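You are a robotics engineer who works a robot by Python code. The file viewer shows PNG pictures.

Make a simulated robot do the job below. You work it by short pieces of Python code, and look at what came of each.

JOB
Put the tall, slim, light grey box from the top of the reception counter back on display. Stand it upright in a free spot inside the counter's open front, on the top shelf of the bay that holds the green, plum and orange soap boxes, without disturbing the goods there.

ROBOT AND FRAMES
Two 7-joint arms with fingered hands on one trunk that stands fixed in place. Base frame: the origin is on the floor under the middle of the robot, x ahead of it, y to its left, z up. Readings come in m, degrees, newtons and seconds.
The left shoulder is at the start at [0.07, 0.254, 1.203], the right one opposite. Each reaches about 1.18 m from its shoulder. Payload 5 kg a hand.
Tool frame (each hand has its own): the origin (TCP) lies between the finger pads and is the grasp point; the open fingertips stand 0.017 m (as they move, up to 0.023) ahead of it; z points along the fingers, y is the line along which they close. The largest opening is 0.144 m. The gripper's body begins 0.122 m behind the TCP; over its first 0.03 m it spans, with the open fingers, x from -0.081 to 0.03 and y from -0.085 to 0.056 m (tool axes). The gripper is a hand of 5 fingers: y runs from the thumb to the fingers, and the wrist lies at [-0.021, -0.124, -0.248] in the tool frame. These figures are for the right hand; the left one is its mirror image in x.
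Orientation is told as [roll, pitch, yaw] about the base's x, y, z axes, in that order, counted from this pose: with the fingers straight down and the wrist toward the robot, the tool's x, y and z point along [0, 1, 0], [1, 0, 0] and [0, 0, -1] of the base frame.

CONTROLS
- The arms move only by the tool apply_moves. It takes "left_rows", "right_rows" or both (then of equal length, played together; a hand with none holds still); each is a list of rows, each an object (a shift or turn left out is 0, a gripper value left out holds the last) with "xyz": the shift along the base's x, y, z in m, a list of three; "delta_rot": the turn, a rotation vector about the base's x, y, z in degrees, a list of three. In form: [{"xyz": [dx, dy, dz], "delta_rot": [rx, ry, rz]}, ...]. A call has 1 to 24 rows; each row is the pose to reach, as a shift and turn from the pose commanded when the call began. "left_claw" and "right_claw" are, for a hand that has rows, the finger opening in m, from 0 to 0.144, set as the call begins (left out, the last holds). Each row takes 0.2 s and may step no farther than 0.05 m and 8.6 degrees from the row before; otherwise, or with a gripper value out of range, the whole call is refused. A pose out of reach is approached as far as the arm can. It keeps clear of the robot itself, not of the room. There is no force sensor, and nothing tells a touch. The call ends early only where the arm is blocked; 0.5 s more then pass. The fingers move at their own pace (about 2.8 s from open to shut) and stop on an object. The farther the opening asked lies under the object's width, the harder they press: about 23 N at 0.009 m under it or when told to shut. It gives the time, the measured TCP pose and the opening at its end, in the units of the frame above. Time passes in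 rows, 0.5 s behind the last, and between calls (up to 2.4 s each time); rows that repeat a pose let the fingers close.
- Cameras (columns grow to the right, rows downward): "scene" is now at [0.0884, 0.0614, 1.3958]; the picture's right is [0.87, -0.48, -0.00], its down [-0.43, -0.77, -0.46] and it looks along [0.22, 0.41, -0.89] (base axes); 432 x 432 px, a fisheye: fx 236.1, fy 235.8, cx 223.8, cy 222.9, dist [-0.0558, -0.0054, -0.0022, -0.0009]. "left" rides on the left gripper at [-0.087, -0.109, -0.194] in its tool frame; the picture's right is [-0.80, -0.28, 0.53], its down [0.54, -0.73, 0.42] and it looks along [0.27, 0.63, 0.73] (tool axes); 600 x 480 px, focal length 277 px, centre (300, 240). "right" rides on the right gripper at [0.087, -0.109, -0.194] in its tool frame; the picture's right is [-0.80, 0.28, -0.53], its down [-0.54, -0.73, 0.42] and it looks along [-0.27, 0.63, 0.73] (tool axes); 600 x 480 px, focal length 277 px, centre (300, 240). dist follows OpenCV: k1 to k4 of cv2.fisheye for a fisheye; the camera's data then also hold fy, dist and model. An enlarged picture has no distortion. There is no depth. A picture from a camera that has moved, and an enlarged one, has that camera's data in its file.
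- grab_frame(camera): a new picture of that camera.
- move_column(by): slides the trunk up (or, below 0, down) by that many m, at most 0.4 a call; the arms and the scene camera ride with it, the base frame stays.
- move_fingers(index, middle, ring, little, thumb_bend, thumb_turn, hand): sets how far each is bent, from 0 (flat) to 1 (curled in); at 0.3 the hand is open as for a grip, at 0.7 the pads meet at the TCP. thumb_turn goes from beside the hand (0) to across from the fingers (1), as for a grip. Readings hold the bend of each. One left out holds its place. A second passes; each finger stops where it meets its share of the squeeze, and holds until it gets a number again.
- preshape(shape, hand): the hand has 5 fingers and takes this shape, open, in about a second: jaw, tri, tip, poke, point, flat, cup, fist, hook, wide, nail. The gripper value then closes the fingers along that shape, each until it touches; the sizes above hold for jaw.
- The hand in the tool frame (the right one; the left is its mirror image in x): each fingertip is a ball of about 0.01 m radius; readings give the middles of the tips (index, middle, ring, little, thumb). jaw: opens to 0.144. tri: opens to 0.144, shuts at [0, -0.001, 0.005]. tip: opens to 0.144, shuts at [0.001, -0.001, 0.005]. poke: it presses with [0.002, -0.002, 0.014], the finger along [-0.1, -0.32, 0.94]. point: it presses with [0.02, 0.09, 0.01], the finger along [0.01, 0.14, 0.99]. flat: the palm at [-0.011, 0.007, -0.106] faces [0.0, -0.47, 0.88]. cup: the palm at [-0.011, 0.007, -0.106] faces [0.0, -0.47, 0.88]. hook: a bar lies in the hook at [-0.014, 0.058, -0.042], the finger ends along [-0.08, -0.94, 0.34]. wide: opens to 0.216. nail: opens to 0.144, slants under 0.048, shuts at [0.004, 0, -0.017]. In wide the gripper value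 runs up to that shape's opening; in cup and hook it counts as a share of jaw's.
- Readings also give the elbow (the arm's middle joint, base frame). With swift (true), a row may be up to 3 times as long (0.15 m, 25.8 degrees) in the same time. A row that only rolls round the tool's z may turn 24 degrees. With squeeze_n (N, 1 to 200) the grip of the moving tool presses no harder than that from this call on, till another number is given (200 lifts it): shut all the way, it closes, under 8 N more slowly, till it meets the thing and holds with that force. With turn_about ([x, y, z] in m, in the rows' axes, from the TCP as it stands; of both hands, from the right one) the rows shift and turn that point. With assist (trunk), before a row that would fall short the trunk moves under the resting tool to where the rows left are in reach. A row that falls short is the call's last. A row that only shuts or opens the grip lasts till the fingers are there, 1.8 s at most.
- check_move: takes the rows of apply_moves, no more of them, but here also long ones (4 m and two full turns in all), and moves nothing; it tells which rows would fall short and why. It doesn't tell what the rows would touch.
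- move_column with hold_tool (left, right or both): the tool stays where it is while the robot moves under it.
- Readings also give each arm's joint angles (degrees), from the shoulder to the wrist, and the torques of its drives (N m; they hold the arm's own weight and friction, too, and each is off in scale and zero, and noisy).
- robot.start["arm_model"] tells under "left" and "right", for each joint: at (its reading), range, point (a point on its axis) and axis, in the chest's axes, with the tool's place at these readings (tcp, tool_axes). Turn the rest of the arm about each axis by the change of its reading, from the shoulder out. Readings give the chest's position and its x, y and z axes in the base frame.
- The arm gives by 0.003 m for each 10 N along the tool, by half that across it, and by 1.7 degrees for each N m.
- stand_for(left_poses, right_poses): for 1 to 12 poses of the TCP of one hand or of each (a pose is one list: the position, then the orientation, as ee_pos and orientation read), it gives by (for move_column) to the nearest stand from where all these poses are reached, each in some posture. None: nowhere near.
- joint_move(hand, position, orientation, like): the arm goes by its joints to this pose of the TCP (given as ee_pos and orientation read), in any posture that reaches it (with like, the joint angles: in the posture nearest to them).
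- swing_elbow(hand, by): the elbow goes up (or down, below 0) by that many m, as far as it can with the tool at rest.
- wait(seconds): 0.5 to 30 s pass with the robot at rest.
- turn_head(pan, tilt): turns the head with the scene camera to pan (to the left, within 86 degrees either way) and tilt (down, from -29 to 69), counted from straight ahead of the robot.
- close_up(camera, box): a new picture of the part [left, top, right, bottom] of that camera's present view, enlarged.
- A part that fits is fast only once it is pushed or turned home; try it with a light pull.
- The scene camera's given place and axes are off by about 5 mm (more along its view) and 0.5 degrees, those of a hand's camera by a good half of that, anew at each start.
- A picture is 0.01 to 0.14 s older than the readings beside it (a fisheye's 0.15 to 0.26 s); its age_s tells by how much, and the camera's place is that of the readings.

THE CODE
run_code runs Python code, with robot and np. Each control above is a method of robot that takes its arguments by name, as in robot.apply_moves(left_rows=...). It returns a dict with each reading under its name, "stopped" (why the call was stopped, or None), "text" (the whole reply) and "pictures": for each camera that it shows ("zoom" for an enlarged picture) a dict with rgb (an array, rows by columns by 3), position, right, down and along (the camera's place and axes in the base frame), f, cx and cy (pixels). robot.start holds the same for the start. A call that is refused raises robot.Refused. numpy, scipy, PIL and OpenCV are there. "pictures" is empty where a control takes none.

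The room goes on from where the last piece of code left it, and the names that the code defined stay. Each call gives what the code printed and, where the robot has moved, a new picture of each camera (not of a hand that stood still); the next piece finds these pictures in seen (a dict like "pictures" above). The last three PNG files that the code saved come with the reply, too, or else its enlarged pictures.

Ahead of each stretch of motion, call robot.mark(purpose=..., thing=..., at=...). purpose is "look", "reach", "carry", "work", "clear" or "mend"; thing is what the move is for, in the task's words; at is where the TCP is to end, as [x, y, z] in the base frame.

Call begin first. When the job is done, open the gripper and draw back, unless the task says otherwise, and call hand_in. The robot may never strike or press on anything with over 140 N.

Request:
begin()

```text
The code runs in /workdir/runs/start0.
time_s: 0.0
left_ee_pos: [0.5083, 0.6538, 1.0679]
left_orientation: [0.0, 0.1, 0.0]
left_finger_gap: 0.1436
left_shape: jaw
left_bend: [0.3, 0.3, 0.3, 0.3, 0.3, 0.97]
left_fingertips: [[-0.0093, 0.0806, 0.0048], [0.0159, 0.0818, 0.0061], [0.0387, 0.0834, -0.0004], [0.0611, 0.0809, -0.026], [-0.0003, -0.0832, 0.003]]
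left_joint angles: [-1.2, 60.7, 45.7, 116.8, 70.9, -102.9, 4.6]
left_joint torques: [19.46, 20.54, 10.61, 7.48, 0.21, 1.96, 0.39]
left_elbow: [0.0924, 0.673, 0.9954]
right_ee_pos: [0.7197, 0.0609, 1.111]
right_orientation: [-0.1, 0.1, -0.1]
right_finger_gap: 0.1438
right_shape: jaw
right_bend: [0.3, 0.3, 0.3, 0.3, 0.3, 0.97]
right_fingertips: [[0.0085, 0.0812, 0.0051], [-0.0153, 0.0821, 0.0062], [-0.0394, 0.0827, 0.0002], [-0.0607, 0.0803, -0.0262], [-0.0001, -0.083, 0.0027]]
right_joint angles: [105.7, 20.7, -88.5, 103.0, -110.9, 88.5, -97.7]
right_joint torques: [40.34, -0.23, 21.31, 1.31, -1.7, -0.59, 0.4]
right_elbow: [0.5045, -0.3852, 1.3242]
trunk travel left (down, up): [-0.3, 0.64]
chest position: [0.0043, 0.0034, 1.2017]
chest axes: [[1.0, -0.0002, -0.0046], [0.0002, 1.0, -0.0027], [0.0046, 0.0027, 1.0]]
head pan, tilt: [61.0, 62.1]
at 0 s; pictures: scene, right, left
```

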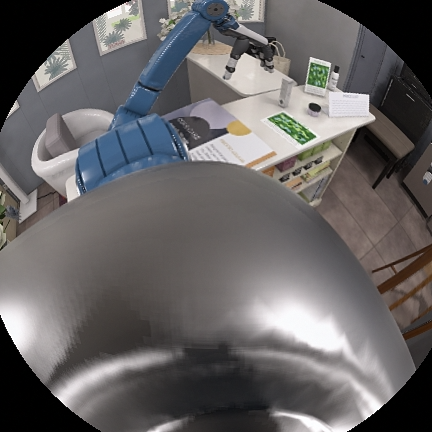

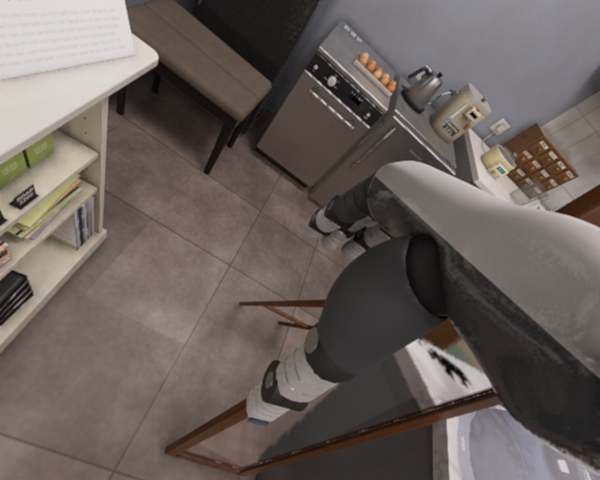

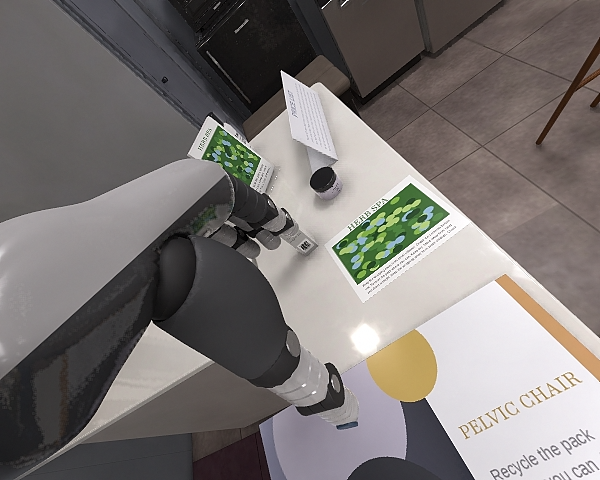

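```python
import json
print(robot.start.keys())
for k,v in robot.start['pictures'].items():
    print(k,{a:b for a,b in v.items() if a!='rgb'})
print(robot.start['arm_model'])
r=robot.close_up(camera='scene',box=[240,40,380,180])
z1=r['pictures']['zoom']
r=robot.close_up(camera='scene',box=[260,120,360,220])
z2=r['pictures']['zoom']
r=robot.close_up(camera='right',box=[0,90,200,360])
z3=r['pictures']['zoom']
for z in (z1,z2,z3): print({a:b for a,b in z.items() if a!='rgb'}, z['rgb'].shape)
```

```text
dict_keys(['stopped', 'text', 'time_s', 'left_ee_pos', 'left_orientation', 'left_finger_gap', 'left_shape', 'left_bend', 'left_fingertips', 'left_joint angles', 'left_joint torques', 'left_elbow', 'right_ee_pos', 'right_orientation', 'right_finger_gap', 'right_shape', 'right_bend', 'right_fingertips', 'right_joint angles', 'right_joint torques', 'right_elbow', 'trunk travel left (down, up)', 'chest position', 'chest axes', 'head pan, tilt', 'pictures', 'arm_model'])
scene {'position': array([0.0884, 0.0614, 1.3958]), 'right': array([ 0.8746, -0.4849, -0.0027]), 'down': array([-0.4306, -0.774 , -0.4642]), 'along': array([ 0.223 ,  0.4072, -0.8857]), 'f': 236.1, 'cx': 223.8, 'cy': 222.9, 'fy': 235.8, 'dist': array([-0.0558, -0.0054, -0.0022, -0.0009]), 'model': 'fisheye', 'age_s': 0.234}
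right {'position': array([0.6108, 0.1488, 1.3022]), 'right': array([ 0.2846, -0.7966,  0.5333]), 'down': array([-0.7266, -0.5422, -0.4221]), 'along': array([ 0.6254, -0.2674, -0.733 ]), 'f': 277.3, 'cx': 300.0, 'cy': 240.0, 'age_s': 0.019}
left {'position': array([0.3975, 0.5662, 1.2612]), 'right': array([-0.2845, -0.7967, -0.5333]), 'down': array([-0.7271,  0.5418, -0.4215]), 'along': array([ 0.6248,  0.2678, -0.7334]), 'f': 277.3, 'cx': 300.0, 'cy': 240.0, 'age_s': 0.025}
{'left': {'at': [-1.16, 60.68, 45.69, 116.82, 70.9, -102.9, 4.65], 'range': [[-66.0, 170.0], [-23.0, 147.0], [-147.0, 147.0], [2.0, 144.0], [-164.0, 164.0], [-115.0, 115.0], [-172.0, 172.0]], 'point': [[0.0644, 0.1684, 0.0012], [0.0644, 0.2505, 0.0014], [0.0634, 0.3731, -0.067], [0.0858, 0.6714, -0.205], [0.1846, 0.6929, -0.1044], [0.3712, 0.6686, 0.1211], [0.4047, 0.6688, 0.0774]], 'axis': [[0.0, -1.0, -0.0027], [0.9999, 0.0001, -0.0156], [0.0076, -0.8732, 0.4872], [0.7061, -0.3403, -0.621], [-0.6354, 0.0827, -0.7677], [-0.0644, -0.9965, -0.054], [-0.6083, -0.0037, 0.7937]], 'slides': [False, False, False, False, False, False, False], 'tcp': [0.4976, 0.6485, -0.1262], 'tool_axes': [[0.0001, 1.0, 0.0047], [1.0, -0.0001, 0.0081], [0.0081, 0.0047, -1.0]]}, 'right': {'at': [105.73, 20.7, -88.48, 102.98, -110.92, 88.49, -97.66], 'range': [[-66.0, 170.0], [-23.0, 147.0], [-147.0, 147.0], [2.0, 144.0], [-164.0, 164.0], [-115.0, 115.0], [-172.0, 172.0]], 'point': [[0.0644, -0.1749, 0.0003], [0.0644, -0.257, 0.0], [0.1907, -0.3067, 0.0361], [0.497, -0.3898, 0.1247], [0.5472, -0.2577, 0.1434], [0.5831, 0.0333, 0.1623], [0.6165, 0.0335, 0.1187]], 'axis': [[0.0, -1.0, -0.0027], [0.2756, 0.0026, -0.9613], [0.8992, -0.3541, 0.2569], [-0.2845, -0.0274, 0.9583], [0.1219, 0.9904, 0.0645], [-0.7866, 0.136, -0.6023], [0.6083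, 0.0033, -0.7937]], 'slides': [False, False, False, False, False, False, False], 'tcp': [0.7094, 0.0556, -0.0848], 'tool_axes': [[0.0002, 1.0, 0.0043], [1.0, -0.0002, 0.0082], [0.0082, 0.0043, -1.0]]}}
{'position': array([0.0884, 0.0614, 1.3958]), 'right': array([ 0.8746, -0.4849, -0.0027]), 'down': array([-0.4306, -0.774 , -0.4642]), 'along': array([ 0.223 ,  0.4072, -0.8857]), 'f': 318.2, 'cx': -4.6, 'cy': 490.5, 'age_s': 0.234} (432, 432, 3)
{'position': array([0.0884, 0.0614, 1.3958]), 'right': array([ 0.8746, -0.4849, -0.0027]), 'down': array([-0.4306, -0.774 , -0.4642]), 'along': array([ 0.223 ,  0.4072, -0.8857]), 'f': 737.6, 'cx': -114.5, 'cy': 426.9, 'age_s': 0.234} (432, 432, 3)
{'position': array([0.6108, 0.1488, 1.3022]), 'right': array([ 0.2846, -0.7966,  0.5333]), 'down': array([-0.7266, -0.5422, -0.4221]), 'along': array([ 0.6254, -0.2674, -0.733 ]), 'f': 492.9, 'cx': 533.3, 'cy': 266.7, 'age_s': 0.019} (480, 600, 3)
at 0 s; pictures: 002_zoom.png, 003_zoom.png, 004_zoom.png
```

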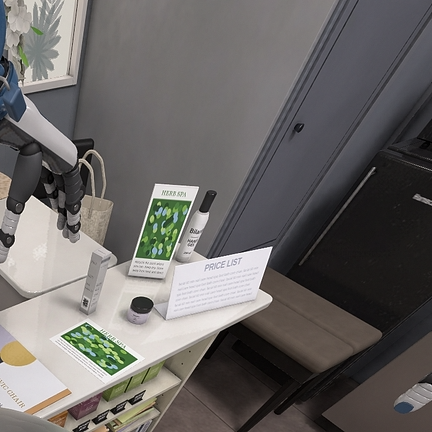

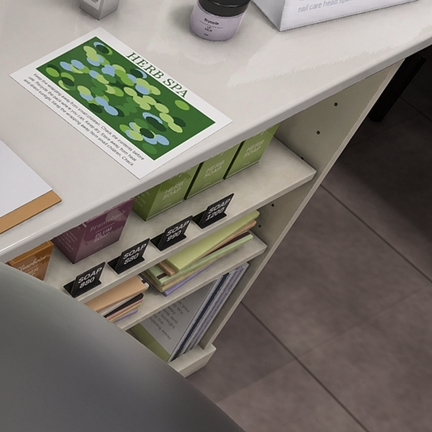

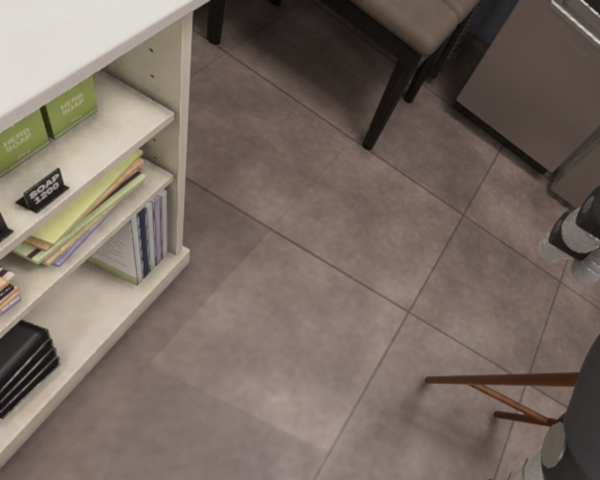

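```python
import cv2
from PIL import Image
from scipy.spatial.transform import Rotation as Rot
np.set_printoptions(precision=4,suppress=True)
def ray(p,u,v):
    if p.get('model')=='fisheye':
        K=np.array([[p['f'],0,p['cx']],[0,p['fy'],p['cy']],[0,0,1.]])
        x,y=cv2.fisheye.undistortPoints(np.array([[[u,v]]],float),K,np.array(p['dist'],float).reshape(4,1))[0,0]
    else:
        x,y=(u-p['cx'])/p['f'],(v-p['cy'])/p['f']
    d=x*np.array(p['right'])+y*np.array(p['down'])+np.array(p['along'])
    return np.array(p['position'],float),d/np.linalg.norm(d)
def proj(p,X):
    d=np.array(X,float)-p['position']; x,y,z=d@p['right'],d@p['down'],d@p['along']
    if p.get('model')=='fisheye':
        r=np.hypot(x,y);th=np.arctan2(r,z);k=p['dist'];td=th*(1+k[0]*th**2+k[1]*th**4+k[2]*th**6+k[3]*th**8)
        return np.array([p['cx']+p['f']*td*x/r,p['cy']+p['fy']*td*y/r])
    return np.array([p['cx']+p['f']*x/z,p['cy']+p['f']*y/z])
def tri(*obs):
    A=np.zeros((3,3));b=np.zeros(3);rs=[]
    for p,u,v in obs:
        o,d=ray(p,u,v);M=np.eye(3)-np.outer(d,d);A+=M;b+=M@o;rs.append((o,M))
    X=np.linalg.solve(A,b)
    return X,[round(float(np.linalg.norm(M@(X-o))),4) for o,M in rs]
def onplane(p,u,v,ax,val):
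    o,d=ray(p,u,v);return o+d*(val-o[ax])/d[ax]
def zoom(cam,box,name=None,scale=2):
    z=robot.close_up(camera=cam,box=box)['pictures']['zoom']
    return z
def save(p,name,scale=1):
    im=Image.fromarray(p['rgb']); im=im.resize((int(im.width*scale),int(im.height*scale)),Image.LANCZOS); im.save(name)
S0=robot.start['pictures']
zb=zoom('scene',[262,68,312,118])
zl=zoom('left',[255,190,355,270])
zl2=zoom('left',[200,50,500,290])
for z in (zb,zl,zl2): print({a:b for a,b in z.items() if a!='rgb'})
```

```text
{'position': array([0.0884, 0.0614, 1.3958]), 'right': array([ 0.8746, -0.4849, -0.0027]), 'down': array([-0.4306, -0.774 , -0.4642]), 'along': array([ 0.223 ,  0.4072, -0.8857]), 'f': 1138.8, 'cx': -166.4, 'cy': 988.5, 'age_s': 0.234}
{'position': array([0.3975, 0.5662, 1.2612]), 'right': array([-0.2845, -0.7967, -0.5333]), 'down': array([-0.7271,  0.5418, -0.4215]), 'along': array([ 0.6248,  0.2678, -0.7334]), 'f': 1663.6, 'cx': 270.0, 'cy': 300.0, 'age_s': 0.025}
{'position': array([0.3975, 0.5662, 1.2612]), 'right': array([-0.2845, -0.7967, -0.5333]), 'down': array([-0.7271,  0.5418, -0.4215]), 'along': array([ 0.6248,  0.2678, -0.7334]), 'f': 554.5, 'cx': 200.0, 'cy': 380.0, 'age_s': 0.025}
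at 0 s; pictures: 005_zoom.png, 006_zoom.png, 007_zoom.png
```

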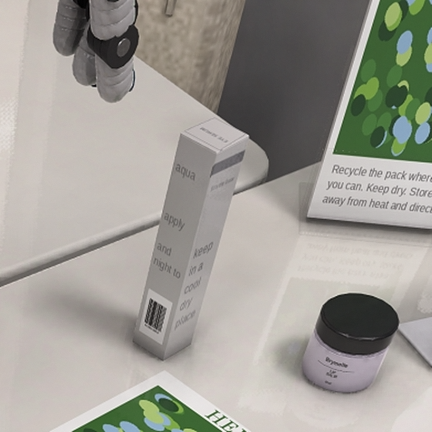

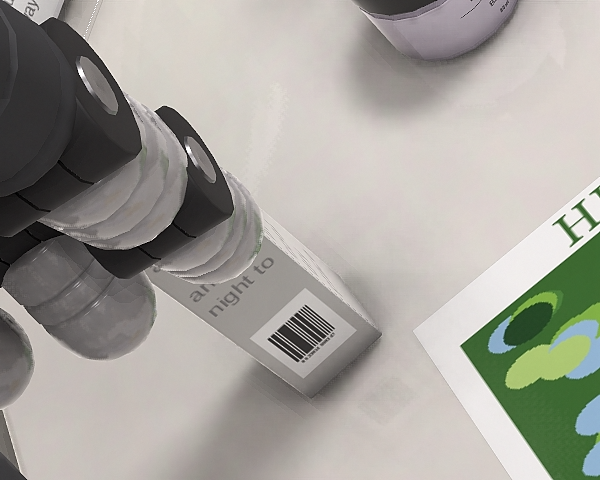

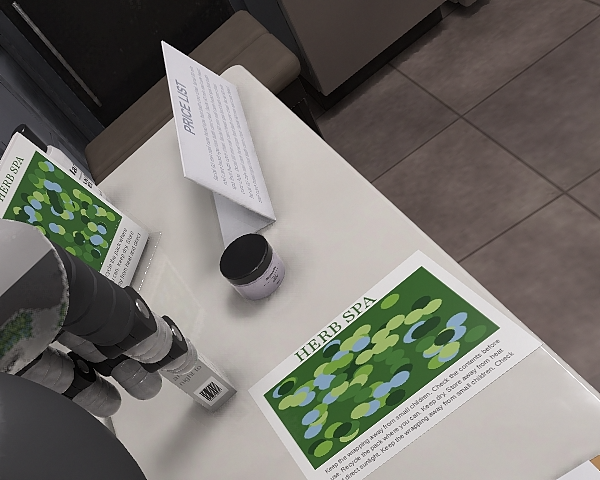

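```python
print('box bl',tri((zb,133,342),(zl,311,398)))
print('box bn',tri((zb,163,360),(zl,382,336)))
print('flyer corner',tri((zb,163,371),(zl,413,331)))
print('flyer corner2',tri((z2,100,27),(zl2,248,390)))
print('flyer corner3',tri((z2,231,120),(zl2,418,250)))
H=0.85
for nm,o in dict(bl=(zb,133,342),bn=(zb,163,360),br=(zb,192,342)).items(): print(nm,onplane(*o,2,H))
```

```text
box bl (array([0.7296, 0.7258, 0.8199]), [0.0027, 0.0027])
box bn (array([0.7342, 0.693 , 0.8217]), [0.0031, 0.0031])
flyer corner (array([0.7281, 0.6829, 0.8209]), [0.0021, 0.0021])
flyer corner2 (array([0.729 , 0.6824, 0.8206]), [0.0025, 0.0025])
flyer corner3 (array([0.7554, 0.4757, 0.8228]), [0.0024, 0.0024])
bl [0.6995 0.6915 0.85  ]
bn [0.7064 0.6625 0.85  ]
br [0.739  0.6694 0.85  ]
at 0 s; pictures: none, as the robot has not moved
```

```python
robot.mark(purpose='look',thing='top shelf of the bay with the soap boxes',at=[0.5083,0.6538,1.0679])
r=robot.turn_head(pan=42,tilt=35)
print(r['text'])
s1=robot.grab_frame(camera='scene')['pictures']['scene']
print({a:b for a,b in s1.items() if a!='rgb'})
save(s1,'s1.png',2)
```

```text
time_s: 1.3
left_ee_pos: [0.5083, 0.6539, 1.0675]
left_orientation: [-0.1, 0.1, 0.0]
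left_finger_gap: 0.1436
left_shape: jaw
left_bend: [0.3, 0.3, 0.3, 0.3, 0.3, 0.97]
left_fingertips: [[-0.0093, 0.0806, 0.0048], [0.0159, 0.0818, 0.0061], [0.0387, 0.0834, -0.0004], [0.0611, 0.0809, -0.026], [-0.0003, -0.0832, 0.003]]
left_joint angles: [-1.2, 60.7, 45.6, 116.8, 70.9, -102.9, 4.6]
left_joint torques: [18.94, 20.28, 9.26, 7.4, 0.12, 2.02, 0.22]
left_elbow: [0.0902, 0.6767, 0.997]
right_ee_pos: [0.7182, 0.0622, 1.1098]
right_orientation: [-0.1, 0.1, -0.1]
right_finger_gap: 0.1438
right_shape: jaw
right_bend: [0.3, 0.3, 0.3, 0.3, 0.3, 0.97]
right_fingertips: [[0.0085, 0.0812, 0.0051], [-0.0153, 0.0821, 0.0062], [-0.0394, 0.0827, 0.0002], [-0.0607, 0.0803, -0.0262], [-0.0001, -0.083, 0.0027]]
right_joint angles: [105.7, 20.7, -88.5, 103.0, -110.9, 88.6, -97.6]
right_joint torques: [40.31, 0.02, 21.08, 0.75, -1.66, -0.58, 0.22]
right_elbow: [0.5008, -0.3847, 1.3254]
trunk travel left (down, up): [-0.3, 0.64]
chest position: [0.0042, 0.0034, 1.2017]
chest axes: [[1.0, 0.0, -0.0046], [0.0, 1.0, -0.0027], [0.0046, 0.0027, 1.0]]
head pan, tilt: [41.9, 35.0]
{'position': array([0.1243, 0.0646, 1.4334]), 'right': array([ 0.6683, -0.7439, -0.0011]), 'down': array([-0.4303, -0.3853, -0.8163]), 'along': array([ 0.6069,  0.546 , -0.5776]), 'f': 236.1, 'cx': 223.8, 'cy': 222.9, 'fy': 235.8, 'dist': array([-0.0558, -0.0054, -0.0022, -0.0009]), 'model': 'fisheye', 'age_s': 0.222}
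at 1 s; pictures: scene, s1.png
```

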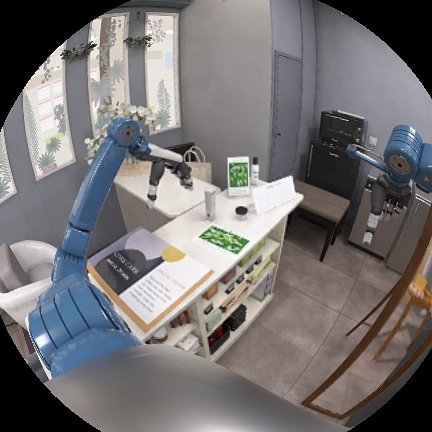

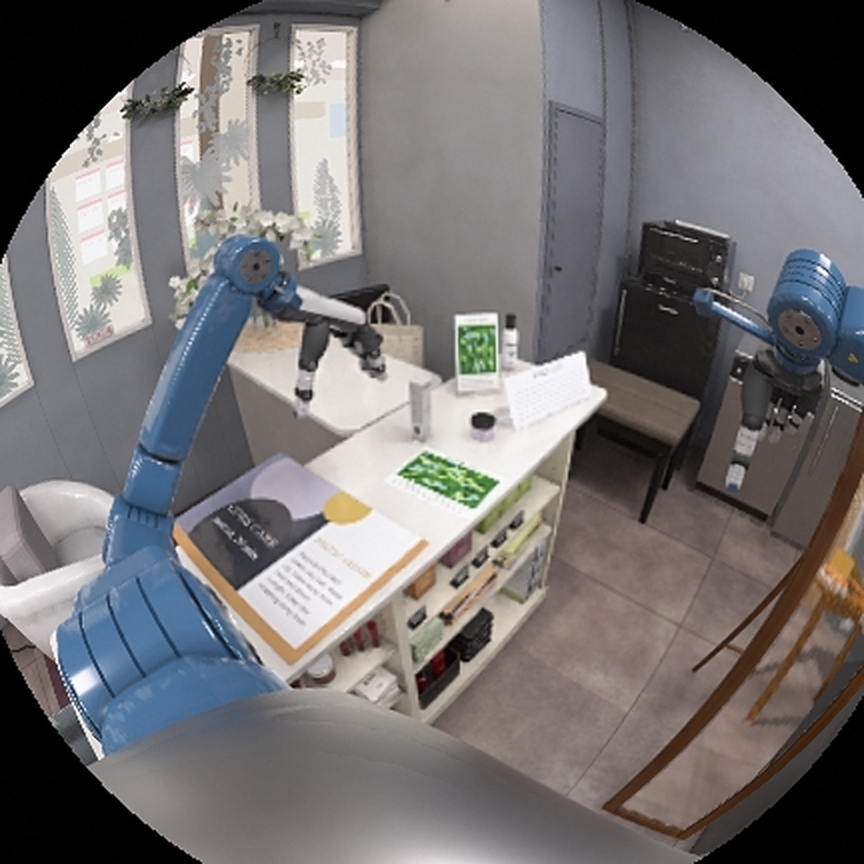

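```python
a1=zoom('scene',[185,225,295,335])
a2=zoom('scene',[190,265,250,325])
a3=zoom('scene',[228,228,288,288])
for i,z in enumerate((a1,a2,a3)): save(z,f'a{i+1}.png',2)
```

```text
at 1 s; pictures: a1.png, a2.png, a3.png
```

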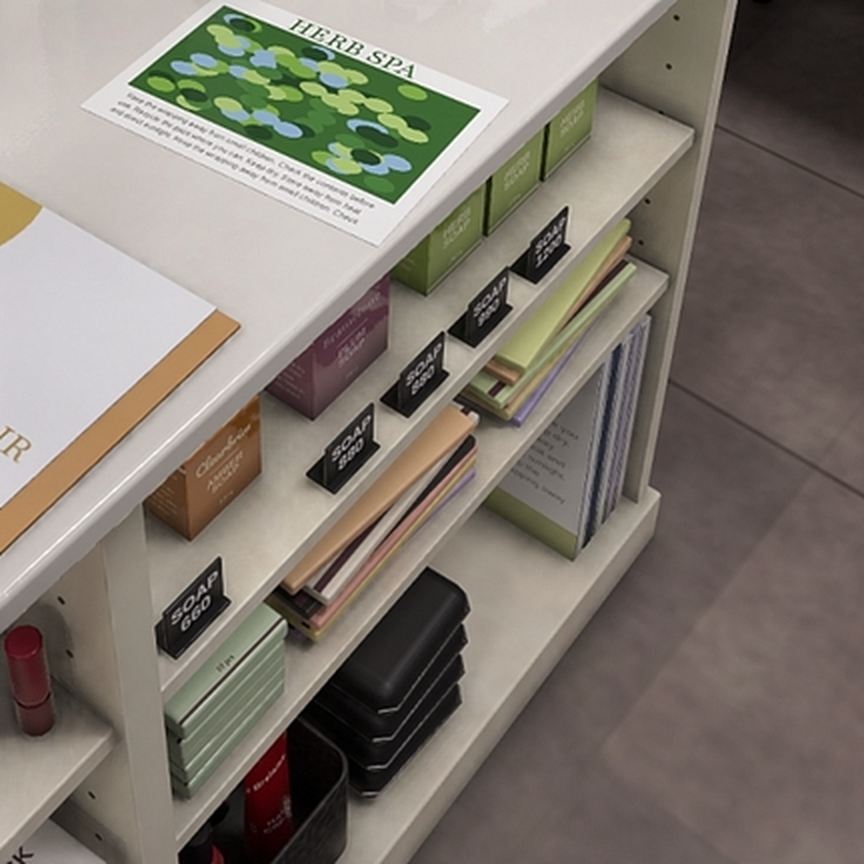

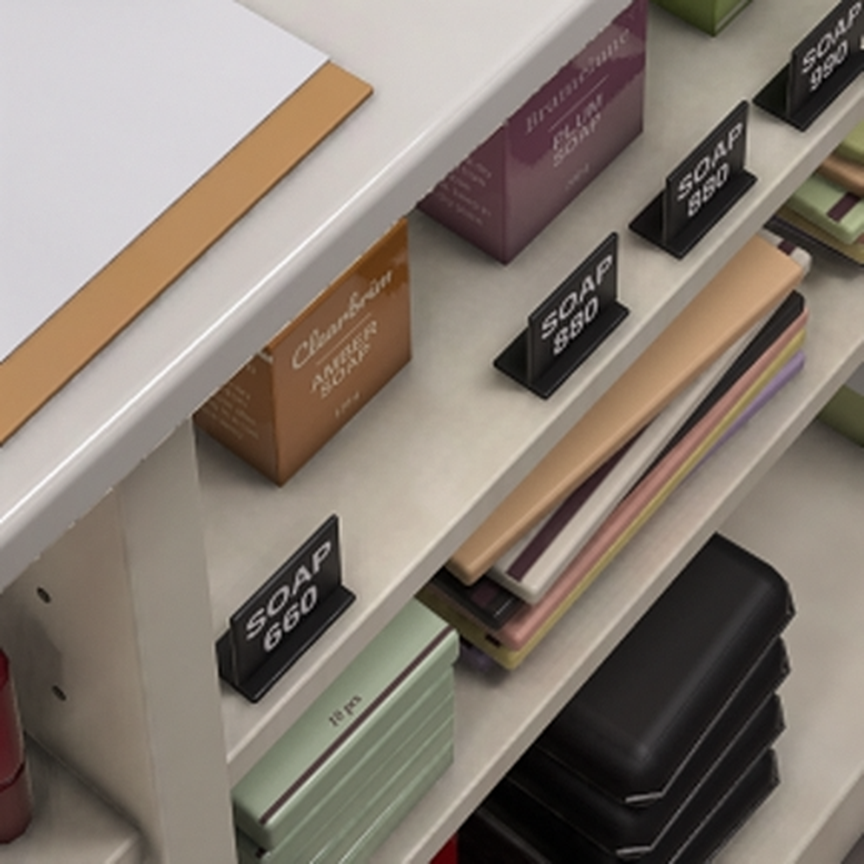

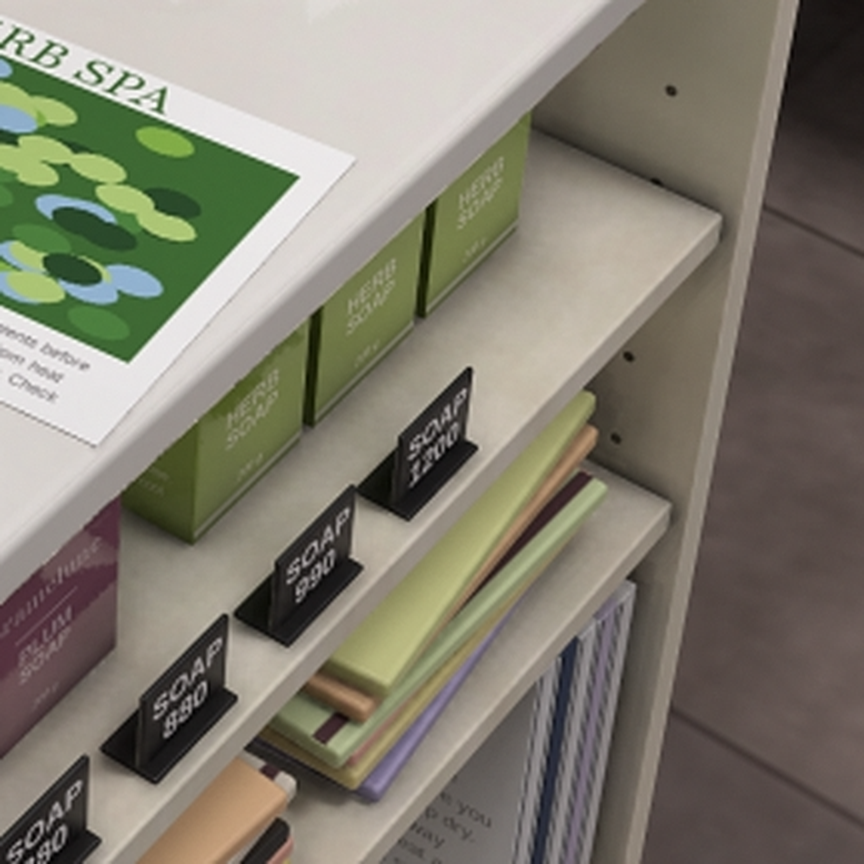

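```python
def h(p,u,v): return (p,(u-0.5)/2,(v-0.5)/2)
for nm,a,b in [('shelf corner',(720,213),(173,113)),('shelf2 corner',(670,502),(172,176)),('g3 r',(516,235),(98,112)),('g3 l',(425,316),(54,138)),('tag top',(471,367),(59,168)),('tag base r',(478,447),(69,187)),('tag base l',(408,518),(36,212)),('hole',(671,91),(152,50))]:
    print(nm,tri(h(a3,*a),(z3,*b)))
b1=zoom('right',[0,20,180,164])
b2=zoom('right',[0,120,125,220])
b3=zoom('scene',[190,180,260,250])
save(b1,'b1.png',1.5);save(b2,'b2.png',1.5);save(b3,'b3.png',2)
```

```text
shelf corner (array([1.0711, 0.4932, 0.5931]), [0.0017, 0.0017])
shelf2 corner (array([1.0684, 0.492 , 0.4318]), [0.003, 0.003])
g3 r (array([1.0138, 0.5528, 0.5841]), [0.002, 0.002])
g3 l (array([0.9486, 0.5532, 0.5847]), [0.003, 0.003])
tag top (array([0.9025, 0.5035, 0.6195]), [0.0022, 0.0022])
tag base r (array([0.903 , 0.4972, 0.5828]), [0.003, 0.003])
tag base l (array([0.8575, 0.4972, 0.58  ]), [0.0032, 0.0032])
hole (array([1.1413, 0.5673, 0.5899]), [0.0147, 0.0147])
at 1 s; pictures: b1.png, b2.png, b3.png
```

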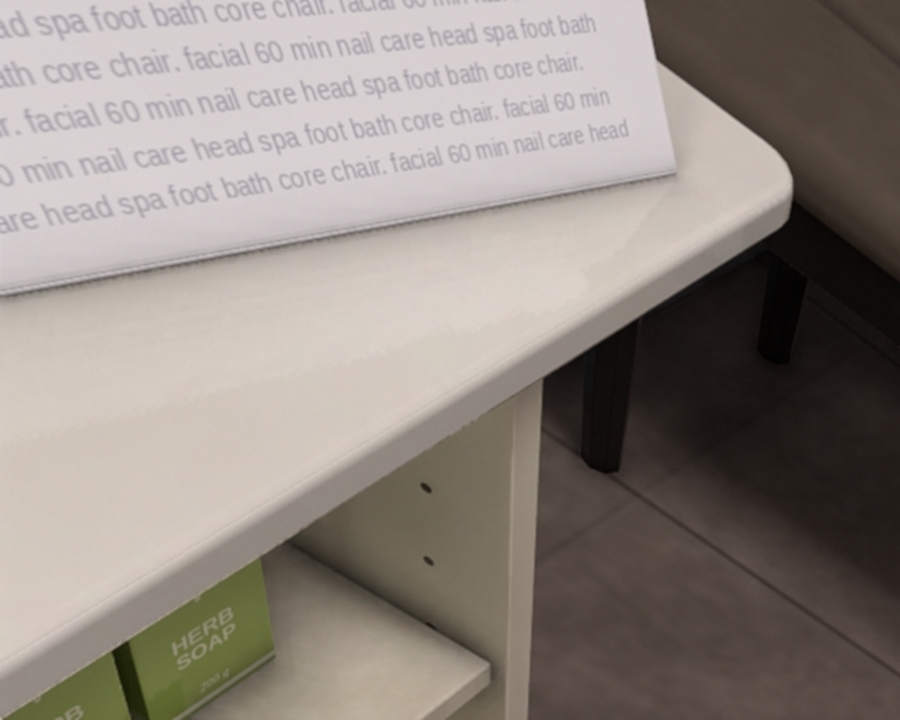

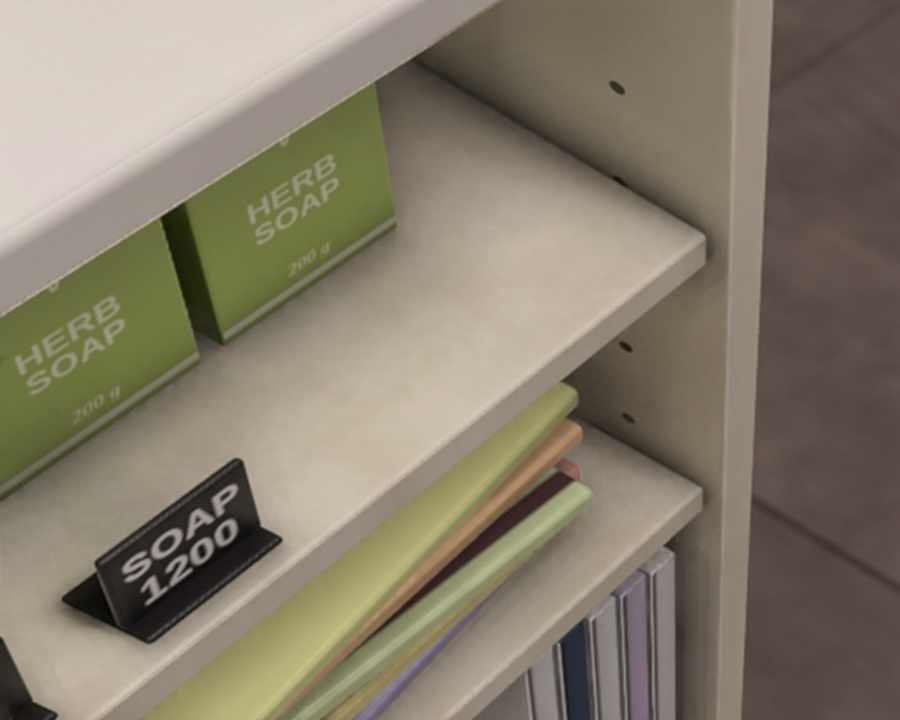

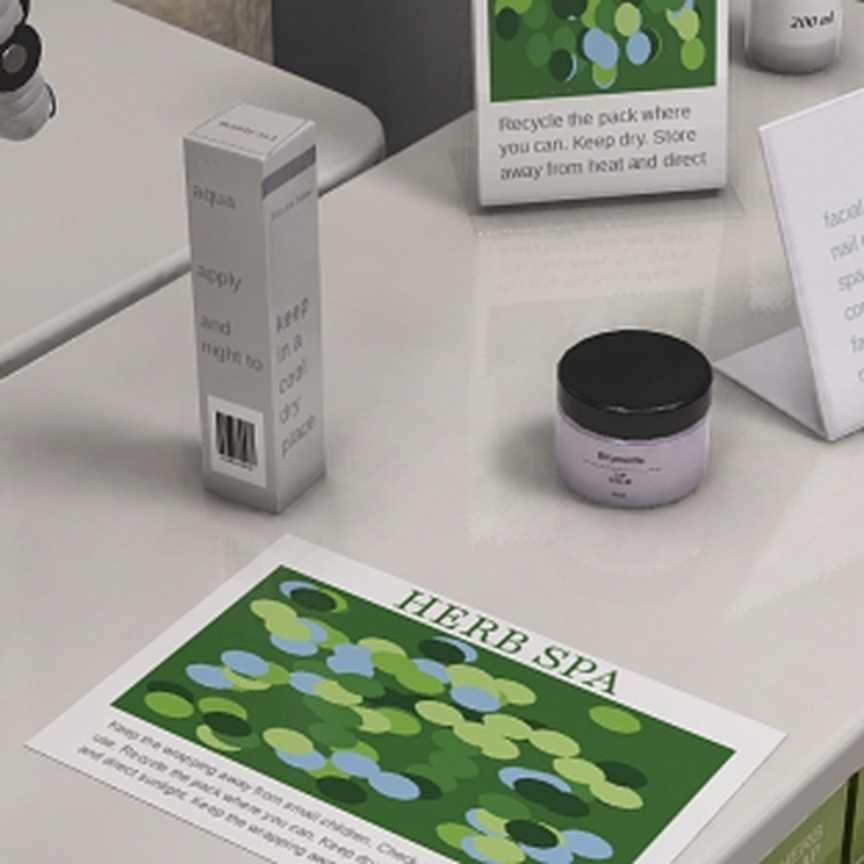

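```python
H=0.821
def h15(p,u,v): return (p,(u-0.25)/1.5,(v-0.25)/1.5)
for nm,o in dict(bl=(204,492),bn=(278,513),br=(327,477)).items(): print(nm,onplane(*h(b3,*o),2,H))
for nm,o in dict(bl=(133,342),bn=(163,360),br=(192,342)).items(): print(nm,onplane(zb,*o,2,H))
def height(p,u,v,xy):
    o,d=ray(p,u,v); t=((np.array(xy)-o[:2])@d[:2])/(d[:2]@d[:2]); return o+t*d
bn=onplane(*h(b3,278,513),2,H)
T=height(*h(b3,263,156),bn[:2]);print('top',T)
for nm,o in dict(tl=(184,137),tn=(263,156),tr=(316,121),tf=(239,102)).items(): print(nm,onplane(*h(b3,*o),2,T[2]))
print('jar',onplane(*h(b3,633,478),2,H), onplane(*h(b3,633,506),2,H))
print('stand',onplane(*h(b3,478,234),2,H),onplane(*h(b3,744,214),2,H))
print('price', onplane(*h(b3,716,368),2,H),onplane(*h(b3,832,441),2,H), onplane(*h15(b1,677,174),2,H))
print('edge right cam',[onplane(*h15(b1,*o),2,H) for o in [(5,655),(400,420),(770,205)]])
print('edge scene',[onplane(*h(a1,*o),2,H) for o in [(5,590),(300,330),(640,20)]])
print('under edge',[onplane(*h15(b1,*o),1,0.46) for o in [(5,715),(543,378)]])
Z=0.585
print('shelf')
for nm,o in dict(cor=(720,213),wallback=(535,130),g3r=(516,235),g3l=(425,316),g2r=(413,323),g2l=(315,425),g1l=(193,542),t1200r=(478,447),t1200l=(408,518),t1200b=(357,491),edge=(500,455),edge2=(250,722)).items(): print(nm,onplane(*h(a3,*o),2,Z))
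for nm,o in dict(cor=(705,236),wallback=(418,62),g3r=(396,227),g3l=(225,343),t1200r=(282,540),t1200l=(150,640),t1200b=(62,599),edge=(100,705)).items(): print('R',nm,onplane(*h15(b2,*o),2,Z))
for nm,o in dict(amb_l=(280,485),amb_r=(410,360),pl_l=(505,265),pl_r=(643,130),t660r=(355,597),t660l=(255,702),t880l=(545,397),t880b=(493,365),t880r=(630,313),edge=(228,765)).items(): print(nm,onplane(*h(a2,*o),2,Z))
```

```text
bl [0.7329 0.7208 0.821 ]
bn [0.7416 0.6901 0.821 ]
br [0.7713 0.693  0.821 ]
bl [0.732 0.725 0.821]
bn [0.7392 0.6944 0.821 ]
br [0.7736 0.7017 0.821 ]
top [0.741  0.6907 0.9712]
tl [0.7327 0.7211 0.9712]
tn [0.741  0.6907 0.9712]
tr [0.7722 0.6952 0.9712]
tf [0.7646 0.7258 0.9712]
jar [0.8488 0.6055 0.821 ] [0.8341 0.5938 0.821 ]
stand [0.9522 0.7735 0.821 ] [1.044  0.6978 0.821 ]
price [0.9333 0.6297 0.821 ] [0.9205 0.5637 0.821 ] [1.1987 0.5035 0.821 ]
edge right cam [array([0.8358, 0.4622, 0.821 ]), array([0.9923, 0.4676, 0.821 ]), array([1.2215, 0.4737, 0.821 ])]
edge scene [array([0.3475, 0.4374, 0.821 ]), array([0.5431, 0.4423, 0.821 ]), array([0.8844, 0.4566, 0.821 ])]
under edge [array([0.8282, 0.46  , 0.8016]), array([1.055 , 0.46  , 0.8153])]
shelf
cor [1.0795 0.4954 0.585 ]
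wallback [1.0746 0.5821 0.585 ]
g3r [1.0119 0.5501 0.585 ]
g3l [0.9468 0.5496 0.585 ]
g2r [0.9403 0.5508 0.585 ]
g2l [0.8685 0.5454 0.585 ]
g1l [0.7901 0.5424 0.585 ]
t1200r [0.8999 0.4928 0.585 ]
t1200l [0.8522 0.4911 0.585 ]
t1200b [0.8509 0.5131 0.585 ]
edge [0.9019 0.4842 0.585 ]
edge2 [0.7371 0.4758 0.585 ]
R cor [1.0778 0.4986 0.585 ]
R wallback [1.0752 0.5976 0.585 ]
R g3r [1.0152 0.5564 0.585 ]
R g3l [0.9484 0.5543 0.585 ]
R t1200r [0.9017 0.4984 0.585 ]
R t1200l [0.8559 0.4972 0.585 ]
R t1200b [0.8543 0.5197 0.585 ]
R edge [0.8329 0.4909 0.585 ]
amb_l [0.5318 0.5237 0.585 ]
amb_r [0.5977 0.526  0.585 ]
pl_l [0.6507 0.5289 0.585 ]
pl_r [0.7331 0.5325 0.585 ]
t660r [0.5182 0.4759 0.585 ]
t660l [0.4709 0.4735 0.585 ]
t880l [0.6174 0.481  0.585 ]
t880b [0.6154 0.5031 0.585 ]
t880r [0.6643 0.4819 0.585 ]
edge [0.4506 0.4647 0.585 ]
at 1 s; pictures: none, as the robot has not moved
```

```python
R0=S0['right']
print('mirror foot',onplane(R0,165,452,2,0),onplane(R0,240,472,2,0), onplane(*h(s1,605,810),2,0),onplane(*h(s1,682,838),2,0))
print('leg',onplane(R0,240,304,2,0),onplane(*h(s1,694,670),2,0))
m1=zoom('scene',[290,200,432,432]); save(m1,'m1.png',2)
m2=zoom('right',[150,250,600,480]); save(m2,'m2.png',1.5)
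R_ref=np.array([[0,1,0],[1,0,0],[0,0,-1.]]).T
def R2ori(R): return Rot.from_matrix(R@R_ref.T).as_euler('xyz',degrees=True)
def ori2R(o): return Rot.from_euler('xyz',o,degrees=True).as_matrix()@R_ref
def Rside(th,p):
    th,p=np.radians([th,p])
    z=np.array([np.cos(th)*np.cos(p),np.sin(th)*np.cos(p),-np.sin(p)]); y=np.array([-np.sin(th),np.cos(th),0]); x=np.cross(y,z)
    return np.stack([x,y,z],1)
for p in (0,15,25,35):
    for th in (30,45,60,75,90):
        out=[]
        for X in ([0.96,0.52,0.71],[1.0,0.52,0.71],[1.04,0.53,0.71],[0.57,0.5,0.71]):
            r=robot.stand_for(left_poses=[list(X)+list(map(float,R2ori(Rside(th,p))))])
            out.append(r.get('by'))
        print(p,th,out)
print(r)
```

```text
mirror foot [ 0.5428 -0.1424  0.    ] [ 0.563  -0.4458  0.    ] [ 0.5556 -0.1679  0.    ] [ 0.5768 -0.4757  0.    ]
leg [ 1.1562 -0.1543  0.    ] [ 1.1833 -0.1695 -0.    ]
0 30 [-0.3, -0.3, -0.3, 0.0]
0 45 [-0.3, None, None, 0.0]
0 60 [None, None, None, -0.1]
0 75 [None, None, None, -0.1]
0 90 [None, None, None, -0.2]
15 30 [-0.3, -0.3, -0.3, 0.0]
15 45 [-0.3, -0.3, None, 0.0]
15 60 [None, None, None, 0.0]
15 75 [None, None, None, 0.0]
15 90 [None, None, None, -0.1]
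25 30 [-0.3, -0.3, -0.3, 0.0]
25 45 [-0.3, None, None, 0.0]
25 60 [None, None, None, 0.0]
25 75 [None, None, None, 0.0]
25 90 [None, None, None, -0.1]
35 30 [-0.3, -0.3, -0.3, 0.0]
35 45 [-0.3, None, None, 0.0]
35 60 [None, None, None, 0.0]
35 75 [None, None, None, 0.0]
35 90 [None, None, None, 0.0]
{'stopped': None, 'text': 'by: 0.0', 'by': 0.0, 'pictures': {}}
at 1 s; pictures: scene, m1.png, m2.png
```

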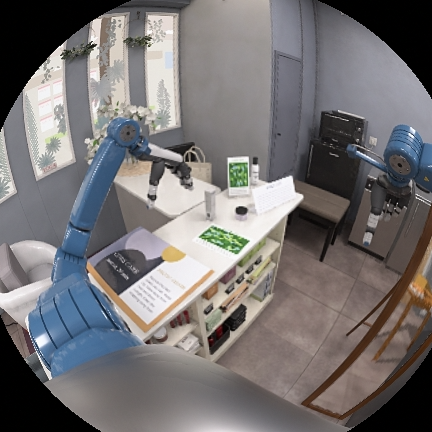

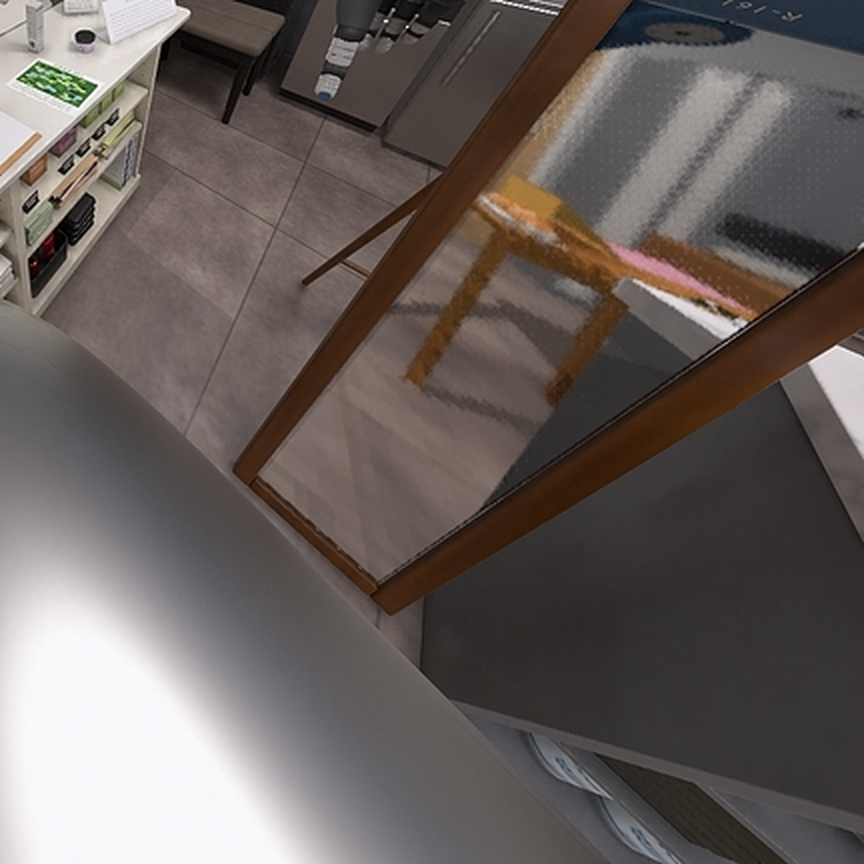

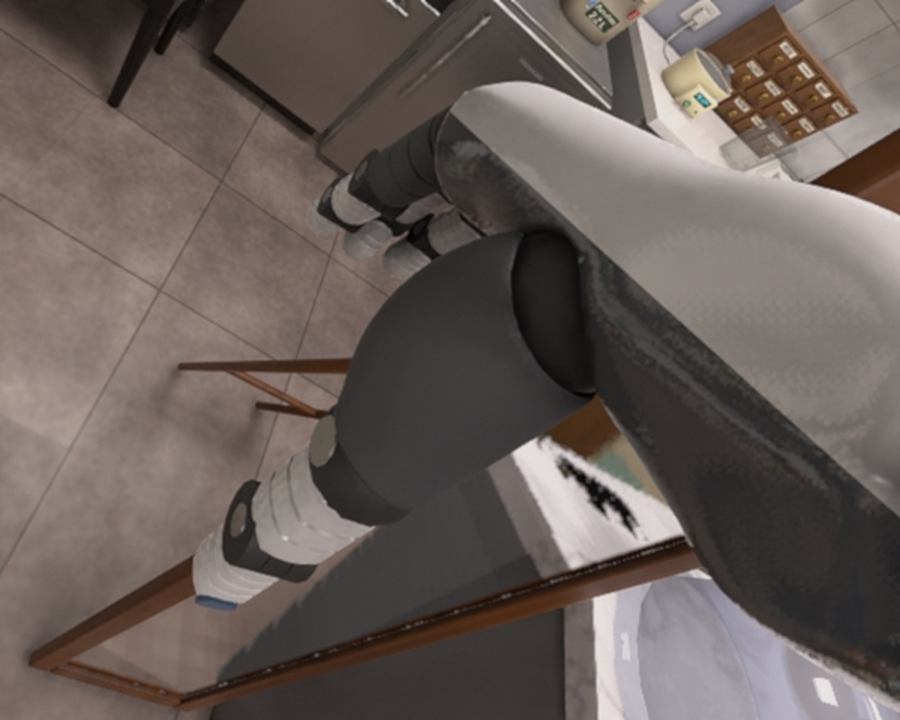

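```python
from scipy.optimize import least_squares
AM=robot.start['arm_model']['left']
q0=np.array(AM['at']);PT=np.array(AM['point']);AX=np.array(AM['axis']);AX/=np.linalg.norm(AX,axis=1)[:,None];RG=np.array(AM['range'])
C0=np.array(robot.start['chest position']);CA=np.array(robot.start['chest axes']).T
print(CA, C0+CA@np.array(AM['tcp']))
def fk(q,dz=0):
    R=np.eye(3);t=np.zeros(3);pts=[]
    for i in range(7):
        pts.append(R@PT[i]+t)
        Ri=Rot.from_rotvec(AX[i]*np.radians(q[i]-q0[i])).as_matrix()
        t=t+R@(PT[i]-Ri@PT[i]);R=R@Ri
    c=C0+[0,0,dz]
    return c+CA@(R@np.array(AM['tcp'])+t), CA@R@np.array(AM['tool_axes']).T, np.array([c+CA@p for p in pts])
print(fk(q0))
def ik(X,R,qs,dz=0,w=1e-4):
    def f(q):
        p,Rr,_=fk(q,dz)
        return np.r_[p-X,0.3*Rot.from_matrix(Rr@R.T).as_rotvec(),w*np.radians(q-qs)*10]
    s=least_squares(f,np.clip(qs,RG[:,0]+.1,RG[:,1]-.1),bounds=(RG[:,0],RG[:,1]))
    return s.x,np.linalg.norm(s.fun[:6])
def Rback(th,p):
    R=Rside(th,p); return R*np.array([-1,-1,1])
from scipy.spatial.transform import Slerp
def sim(wps,q,verbose=True):
    for (X0,R0_,d0),(X1,R1,d1) in zip(wps[:-1],wps[1:]):
        sl=Slerp([0,1],Rot.from_matrix([R0_,R1]))
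        for s in np.linspace(0,1,9)[1:]:
            q,e=ik(np.array(X0)*(1-s)+np.array(X1)*s,sl(s).as_matrix(),q,d0*(1-s)+d1*s)
        print(np.round(X1,3),q.round(0),round(e,4),'elbow',fk(q,d1)[2][3].round(3),'wrist',fk(q,d1)[2][5].round(3))
    return q
Xs=np.array([0.5083,0.6539,1.0675]);Rs=ori2R([0,0,0])
print('backhand')
sim([(Xs,Rs,0),([0.77,0.62,0.93],Rback(102,15),0),([0.752,0.708,0.90],Rback(102,15),0),([0.78,0.55,0.94],Rback(100,15),0),([0.98,0.39,0.92],Rback(92,15),0),([0.98,0.39,0.80],Rback(92,15),-0.12),([0.98,0.39,0.68],Rback(92,15),-0.12),([0.98,0.52,0.665],Rback(92,15),-0.12)],q0)
for X in ([0.96,0.52,0.665],[0.99,0.52,0.665],[1.02,0.52,0.665]):
    print(X,robot.stand_for(left_poses=[list(X)+list(map(float,R2ori(Rback(92,15))))])['by'])
# mirror edge lines
def plane(p,a,b):
    o,d1=ray(p,*a);_,d2=ray(p,*b);n=np.cross(d1,d2);return n/np.linalg.norm(n),o
n1,o1=plane(m1,(235/2,470/2),(575/2,0));n2,o2=plane(m2,(30/1.5,662/1.5),(190/1.5,558/1.5))
for z in (0,0.5,1.0,1.3):
    print(np.linalg.solve(np.array([n1,n2,[0,0,1]]),[n1@o1,n2@o2,z]))
c1=zoom('scene',[335,115,432,255]);save(c1,'c1.png',2)
c2=zoom('scene',[105,110,205,210]);save(c2,'c2.png',2)
```

```text
[[ 1.      0.0002  0.0046]
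 [-0.0002  1.      0.0027]
 [-0.0046 -0.0027  1.    ]] [0.5014 0.6515 1.0715]
(array([0.5014, 0.6515, 1.0715]), array([[ 0.0003,  1.    ,  0.0035],
       [ 1.    , -0.0003,  0.002 ],
       [ 0.002 ,  0.0035, -1.    ]]), array([[0.0687, 0.1718, 1.2021],
       [0.0688, 0.2539, 1.2021],
       [0.0675, 0.3763, 1.1334],
       [0.0893, 0.6742, 0.9945],
       [0.1886, 0.696 , 1.0946],
       [0.3762, 0.6723, 1.3193],
       [0.4095, 0.6723, 1.2754]]))
backhand
[0.77 0.62 0.93] [ 43.  46. -46.  94. -19. -99.   3.] 0.0 elbow [0.321 0.576 0.972] wrist [0.697 0.365 1.015]
[0.752 0.708 0.9  ] [ 39.  53. -43.  92. -16. -90.   7.] 0.0 elbow [0.277 0.614 0.984] wrist [0.679 0.453 0.985]
[0.78 0.55 0.94] [  46.   42.  -48.   96.  -21. -103.    1.] 0.0 elbow [0.348 0.545 0.962] wrist [0.698 0.298 1.025]
[0.98 0.39 0.92] [ 61.  15. -55.  57. -25. -86.   4.] 0.0 elbow [0.479 0.35  0.996] wrist [0.864 0.152 1.005]
[0.98 0.39 0.8 ] [ 61.  15. -55.  57. -25. -86.   4.] 0.0 elbow [0.479 0.35  0.876] wrist [0.864 0.152 0.885]
[0.98 0.39 0.68] [ 57.  11. -58.  43. -29. -79.  15.] 0.0 elbow [0.47  0.313 0.846] wrist [0.864 0.152 0.765]
[0.98  0.52  0.665] [ 56.  19. -56.  43. -27. -70.  16.] 0.0 elbow [0.453 0.382 0.845] wrist [0.864 0.282 0.75 ]
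[0.96, 0.52, 0.665] -0.3
[0.99, 0.52, 0.665] -0.3
[1.02, 0.52, 0.665] -0.3
[ 0.5645 -0.1603  0.    ]
[ 0.7117 -0.1544  0.5   ]
[ 0.8589 -0.1485  1.    ]
[ 0.9472 -0.1449  1.3   ]
at 1 s; pictures: scene, c1.png, c2.png
```

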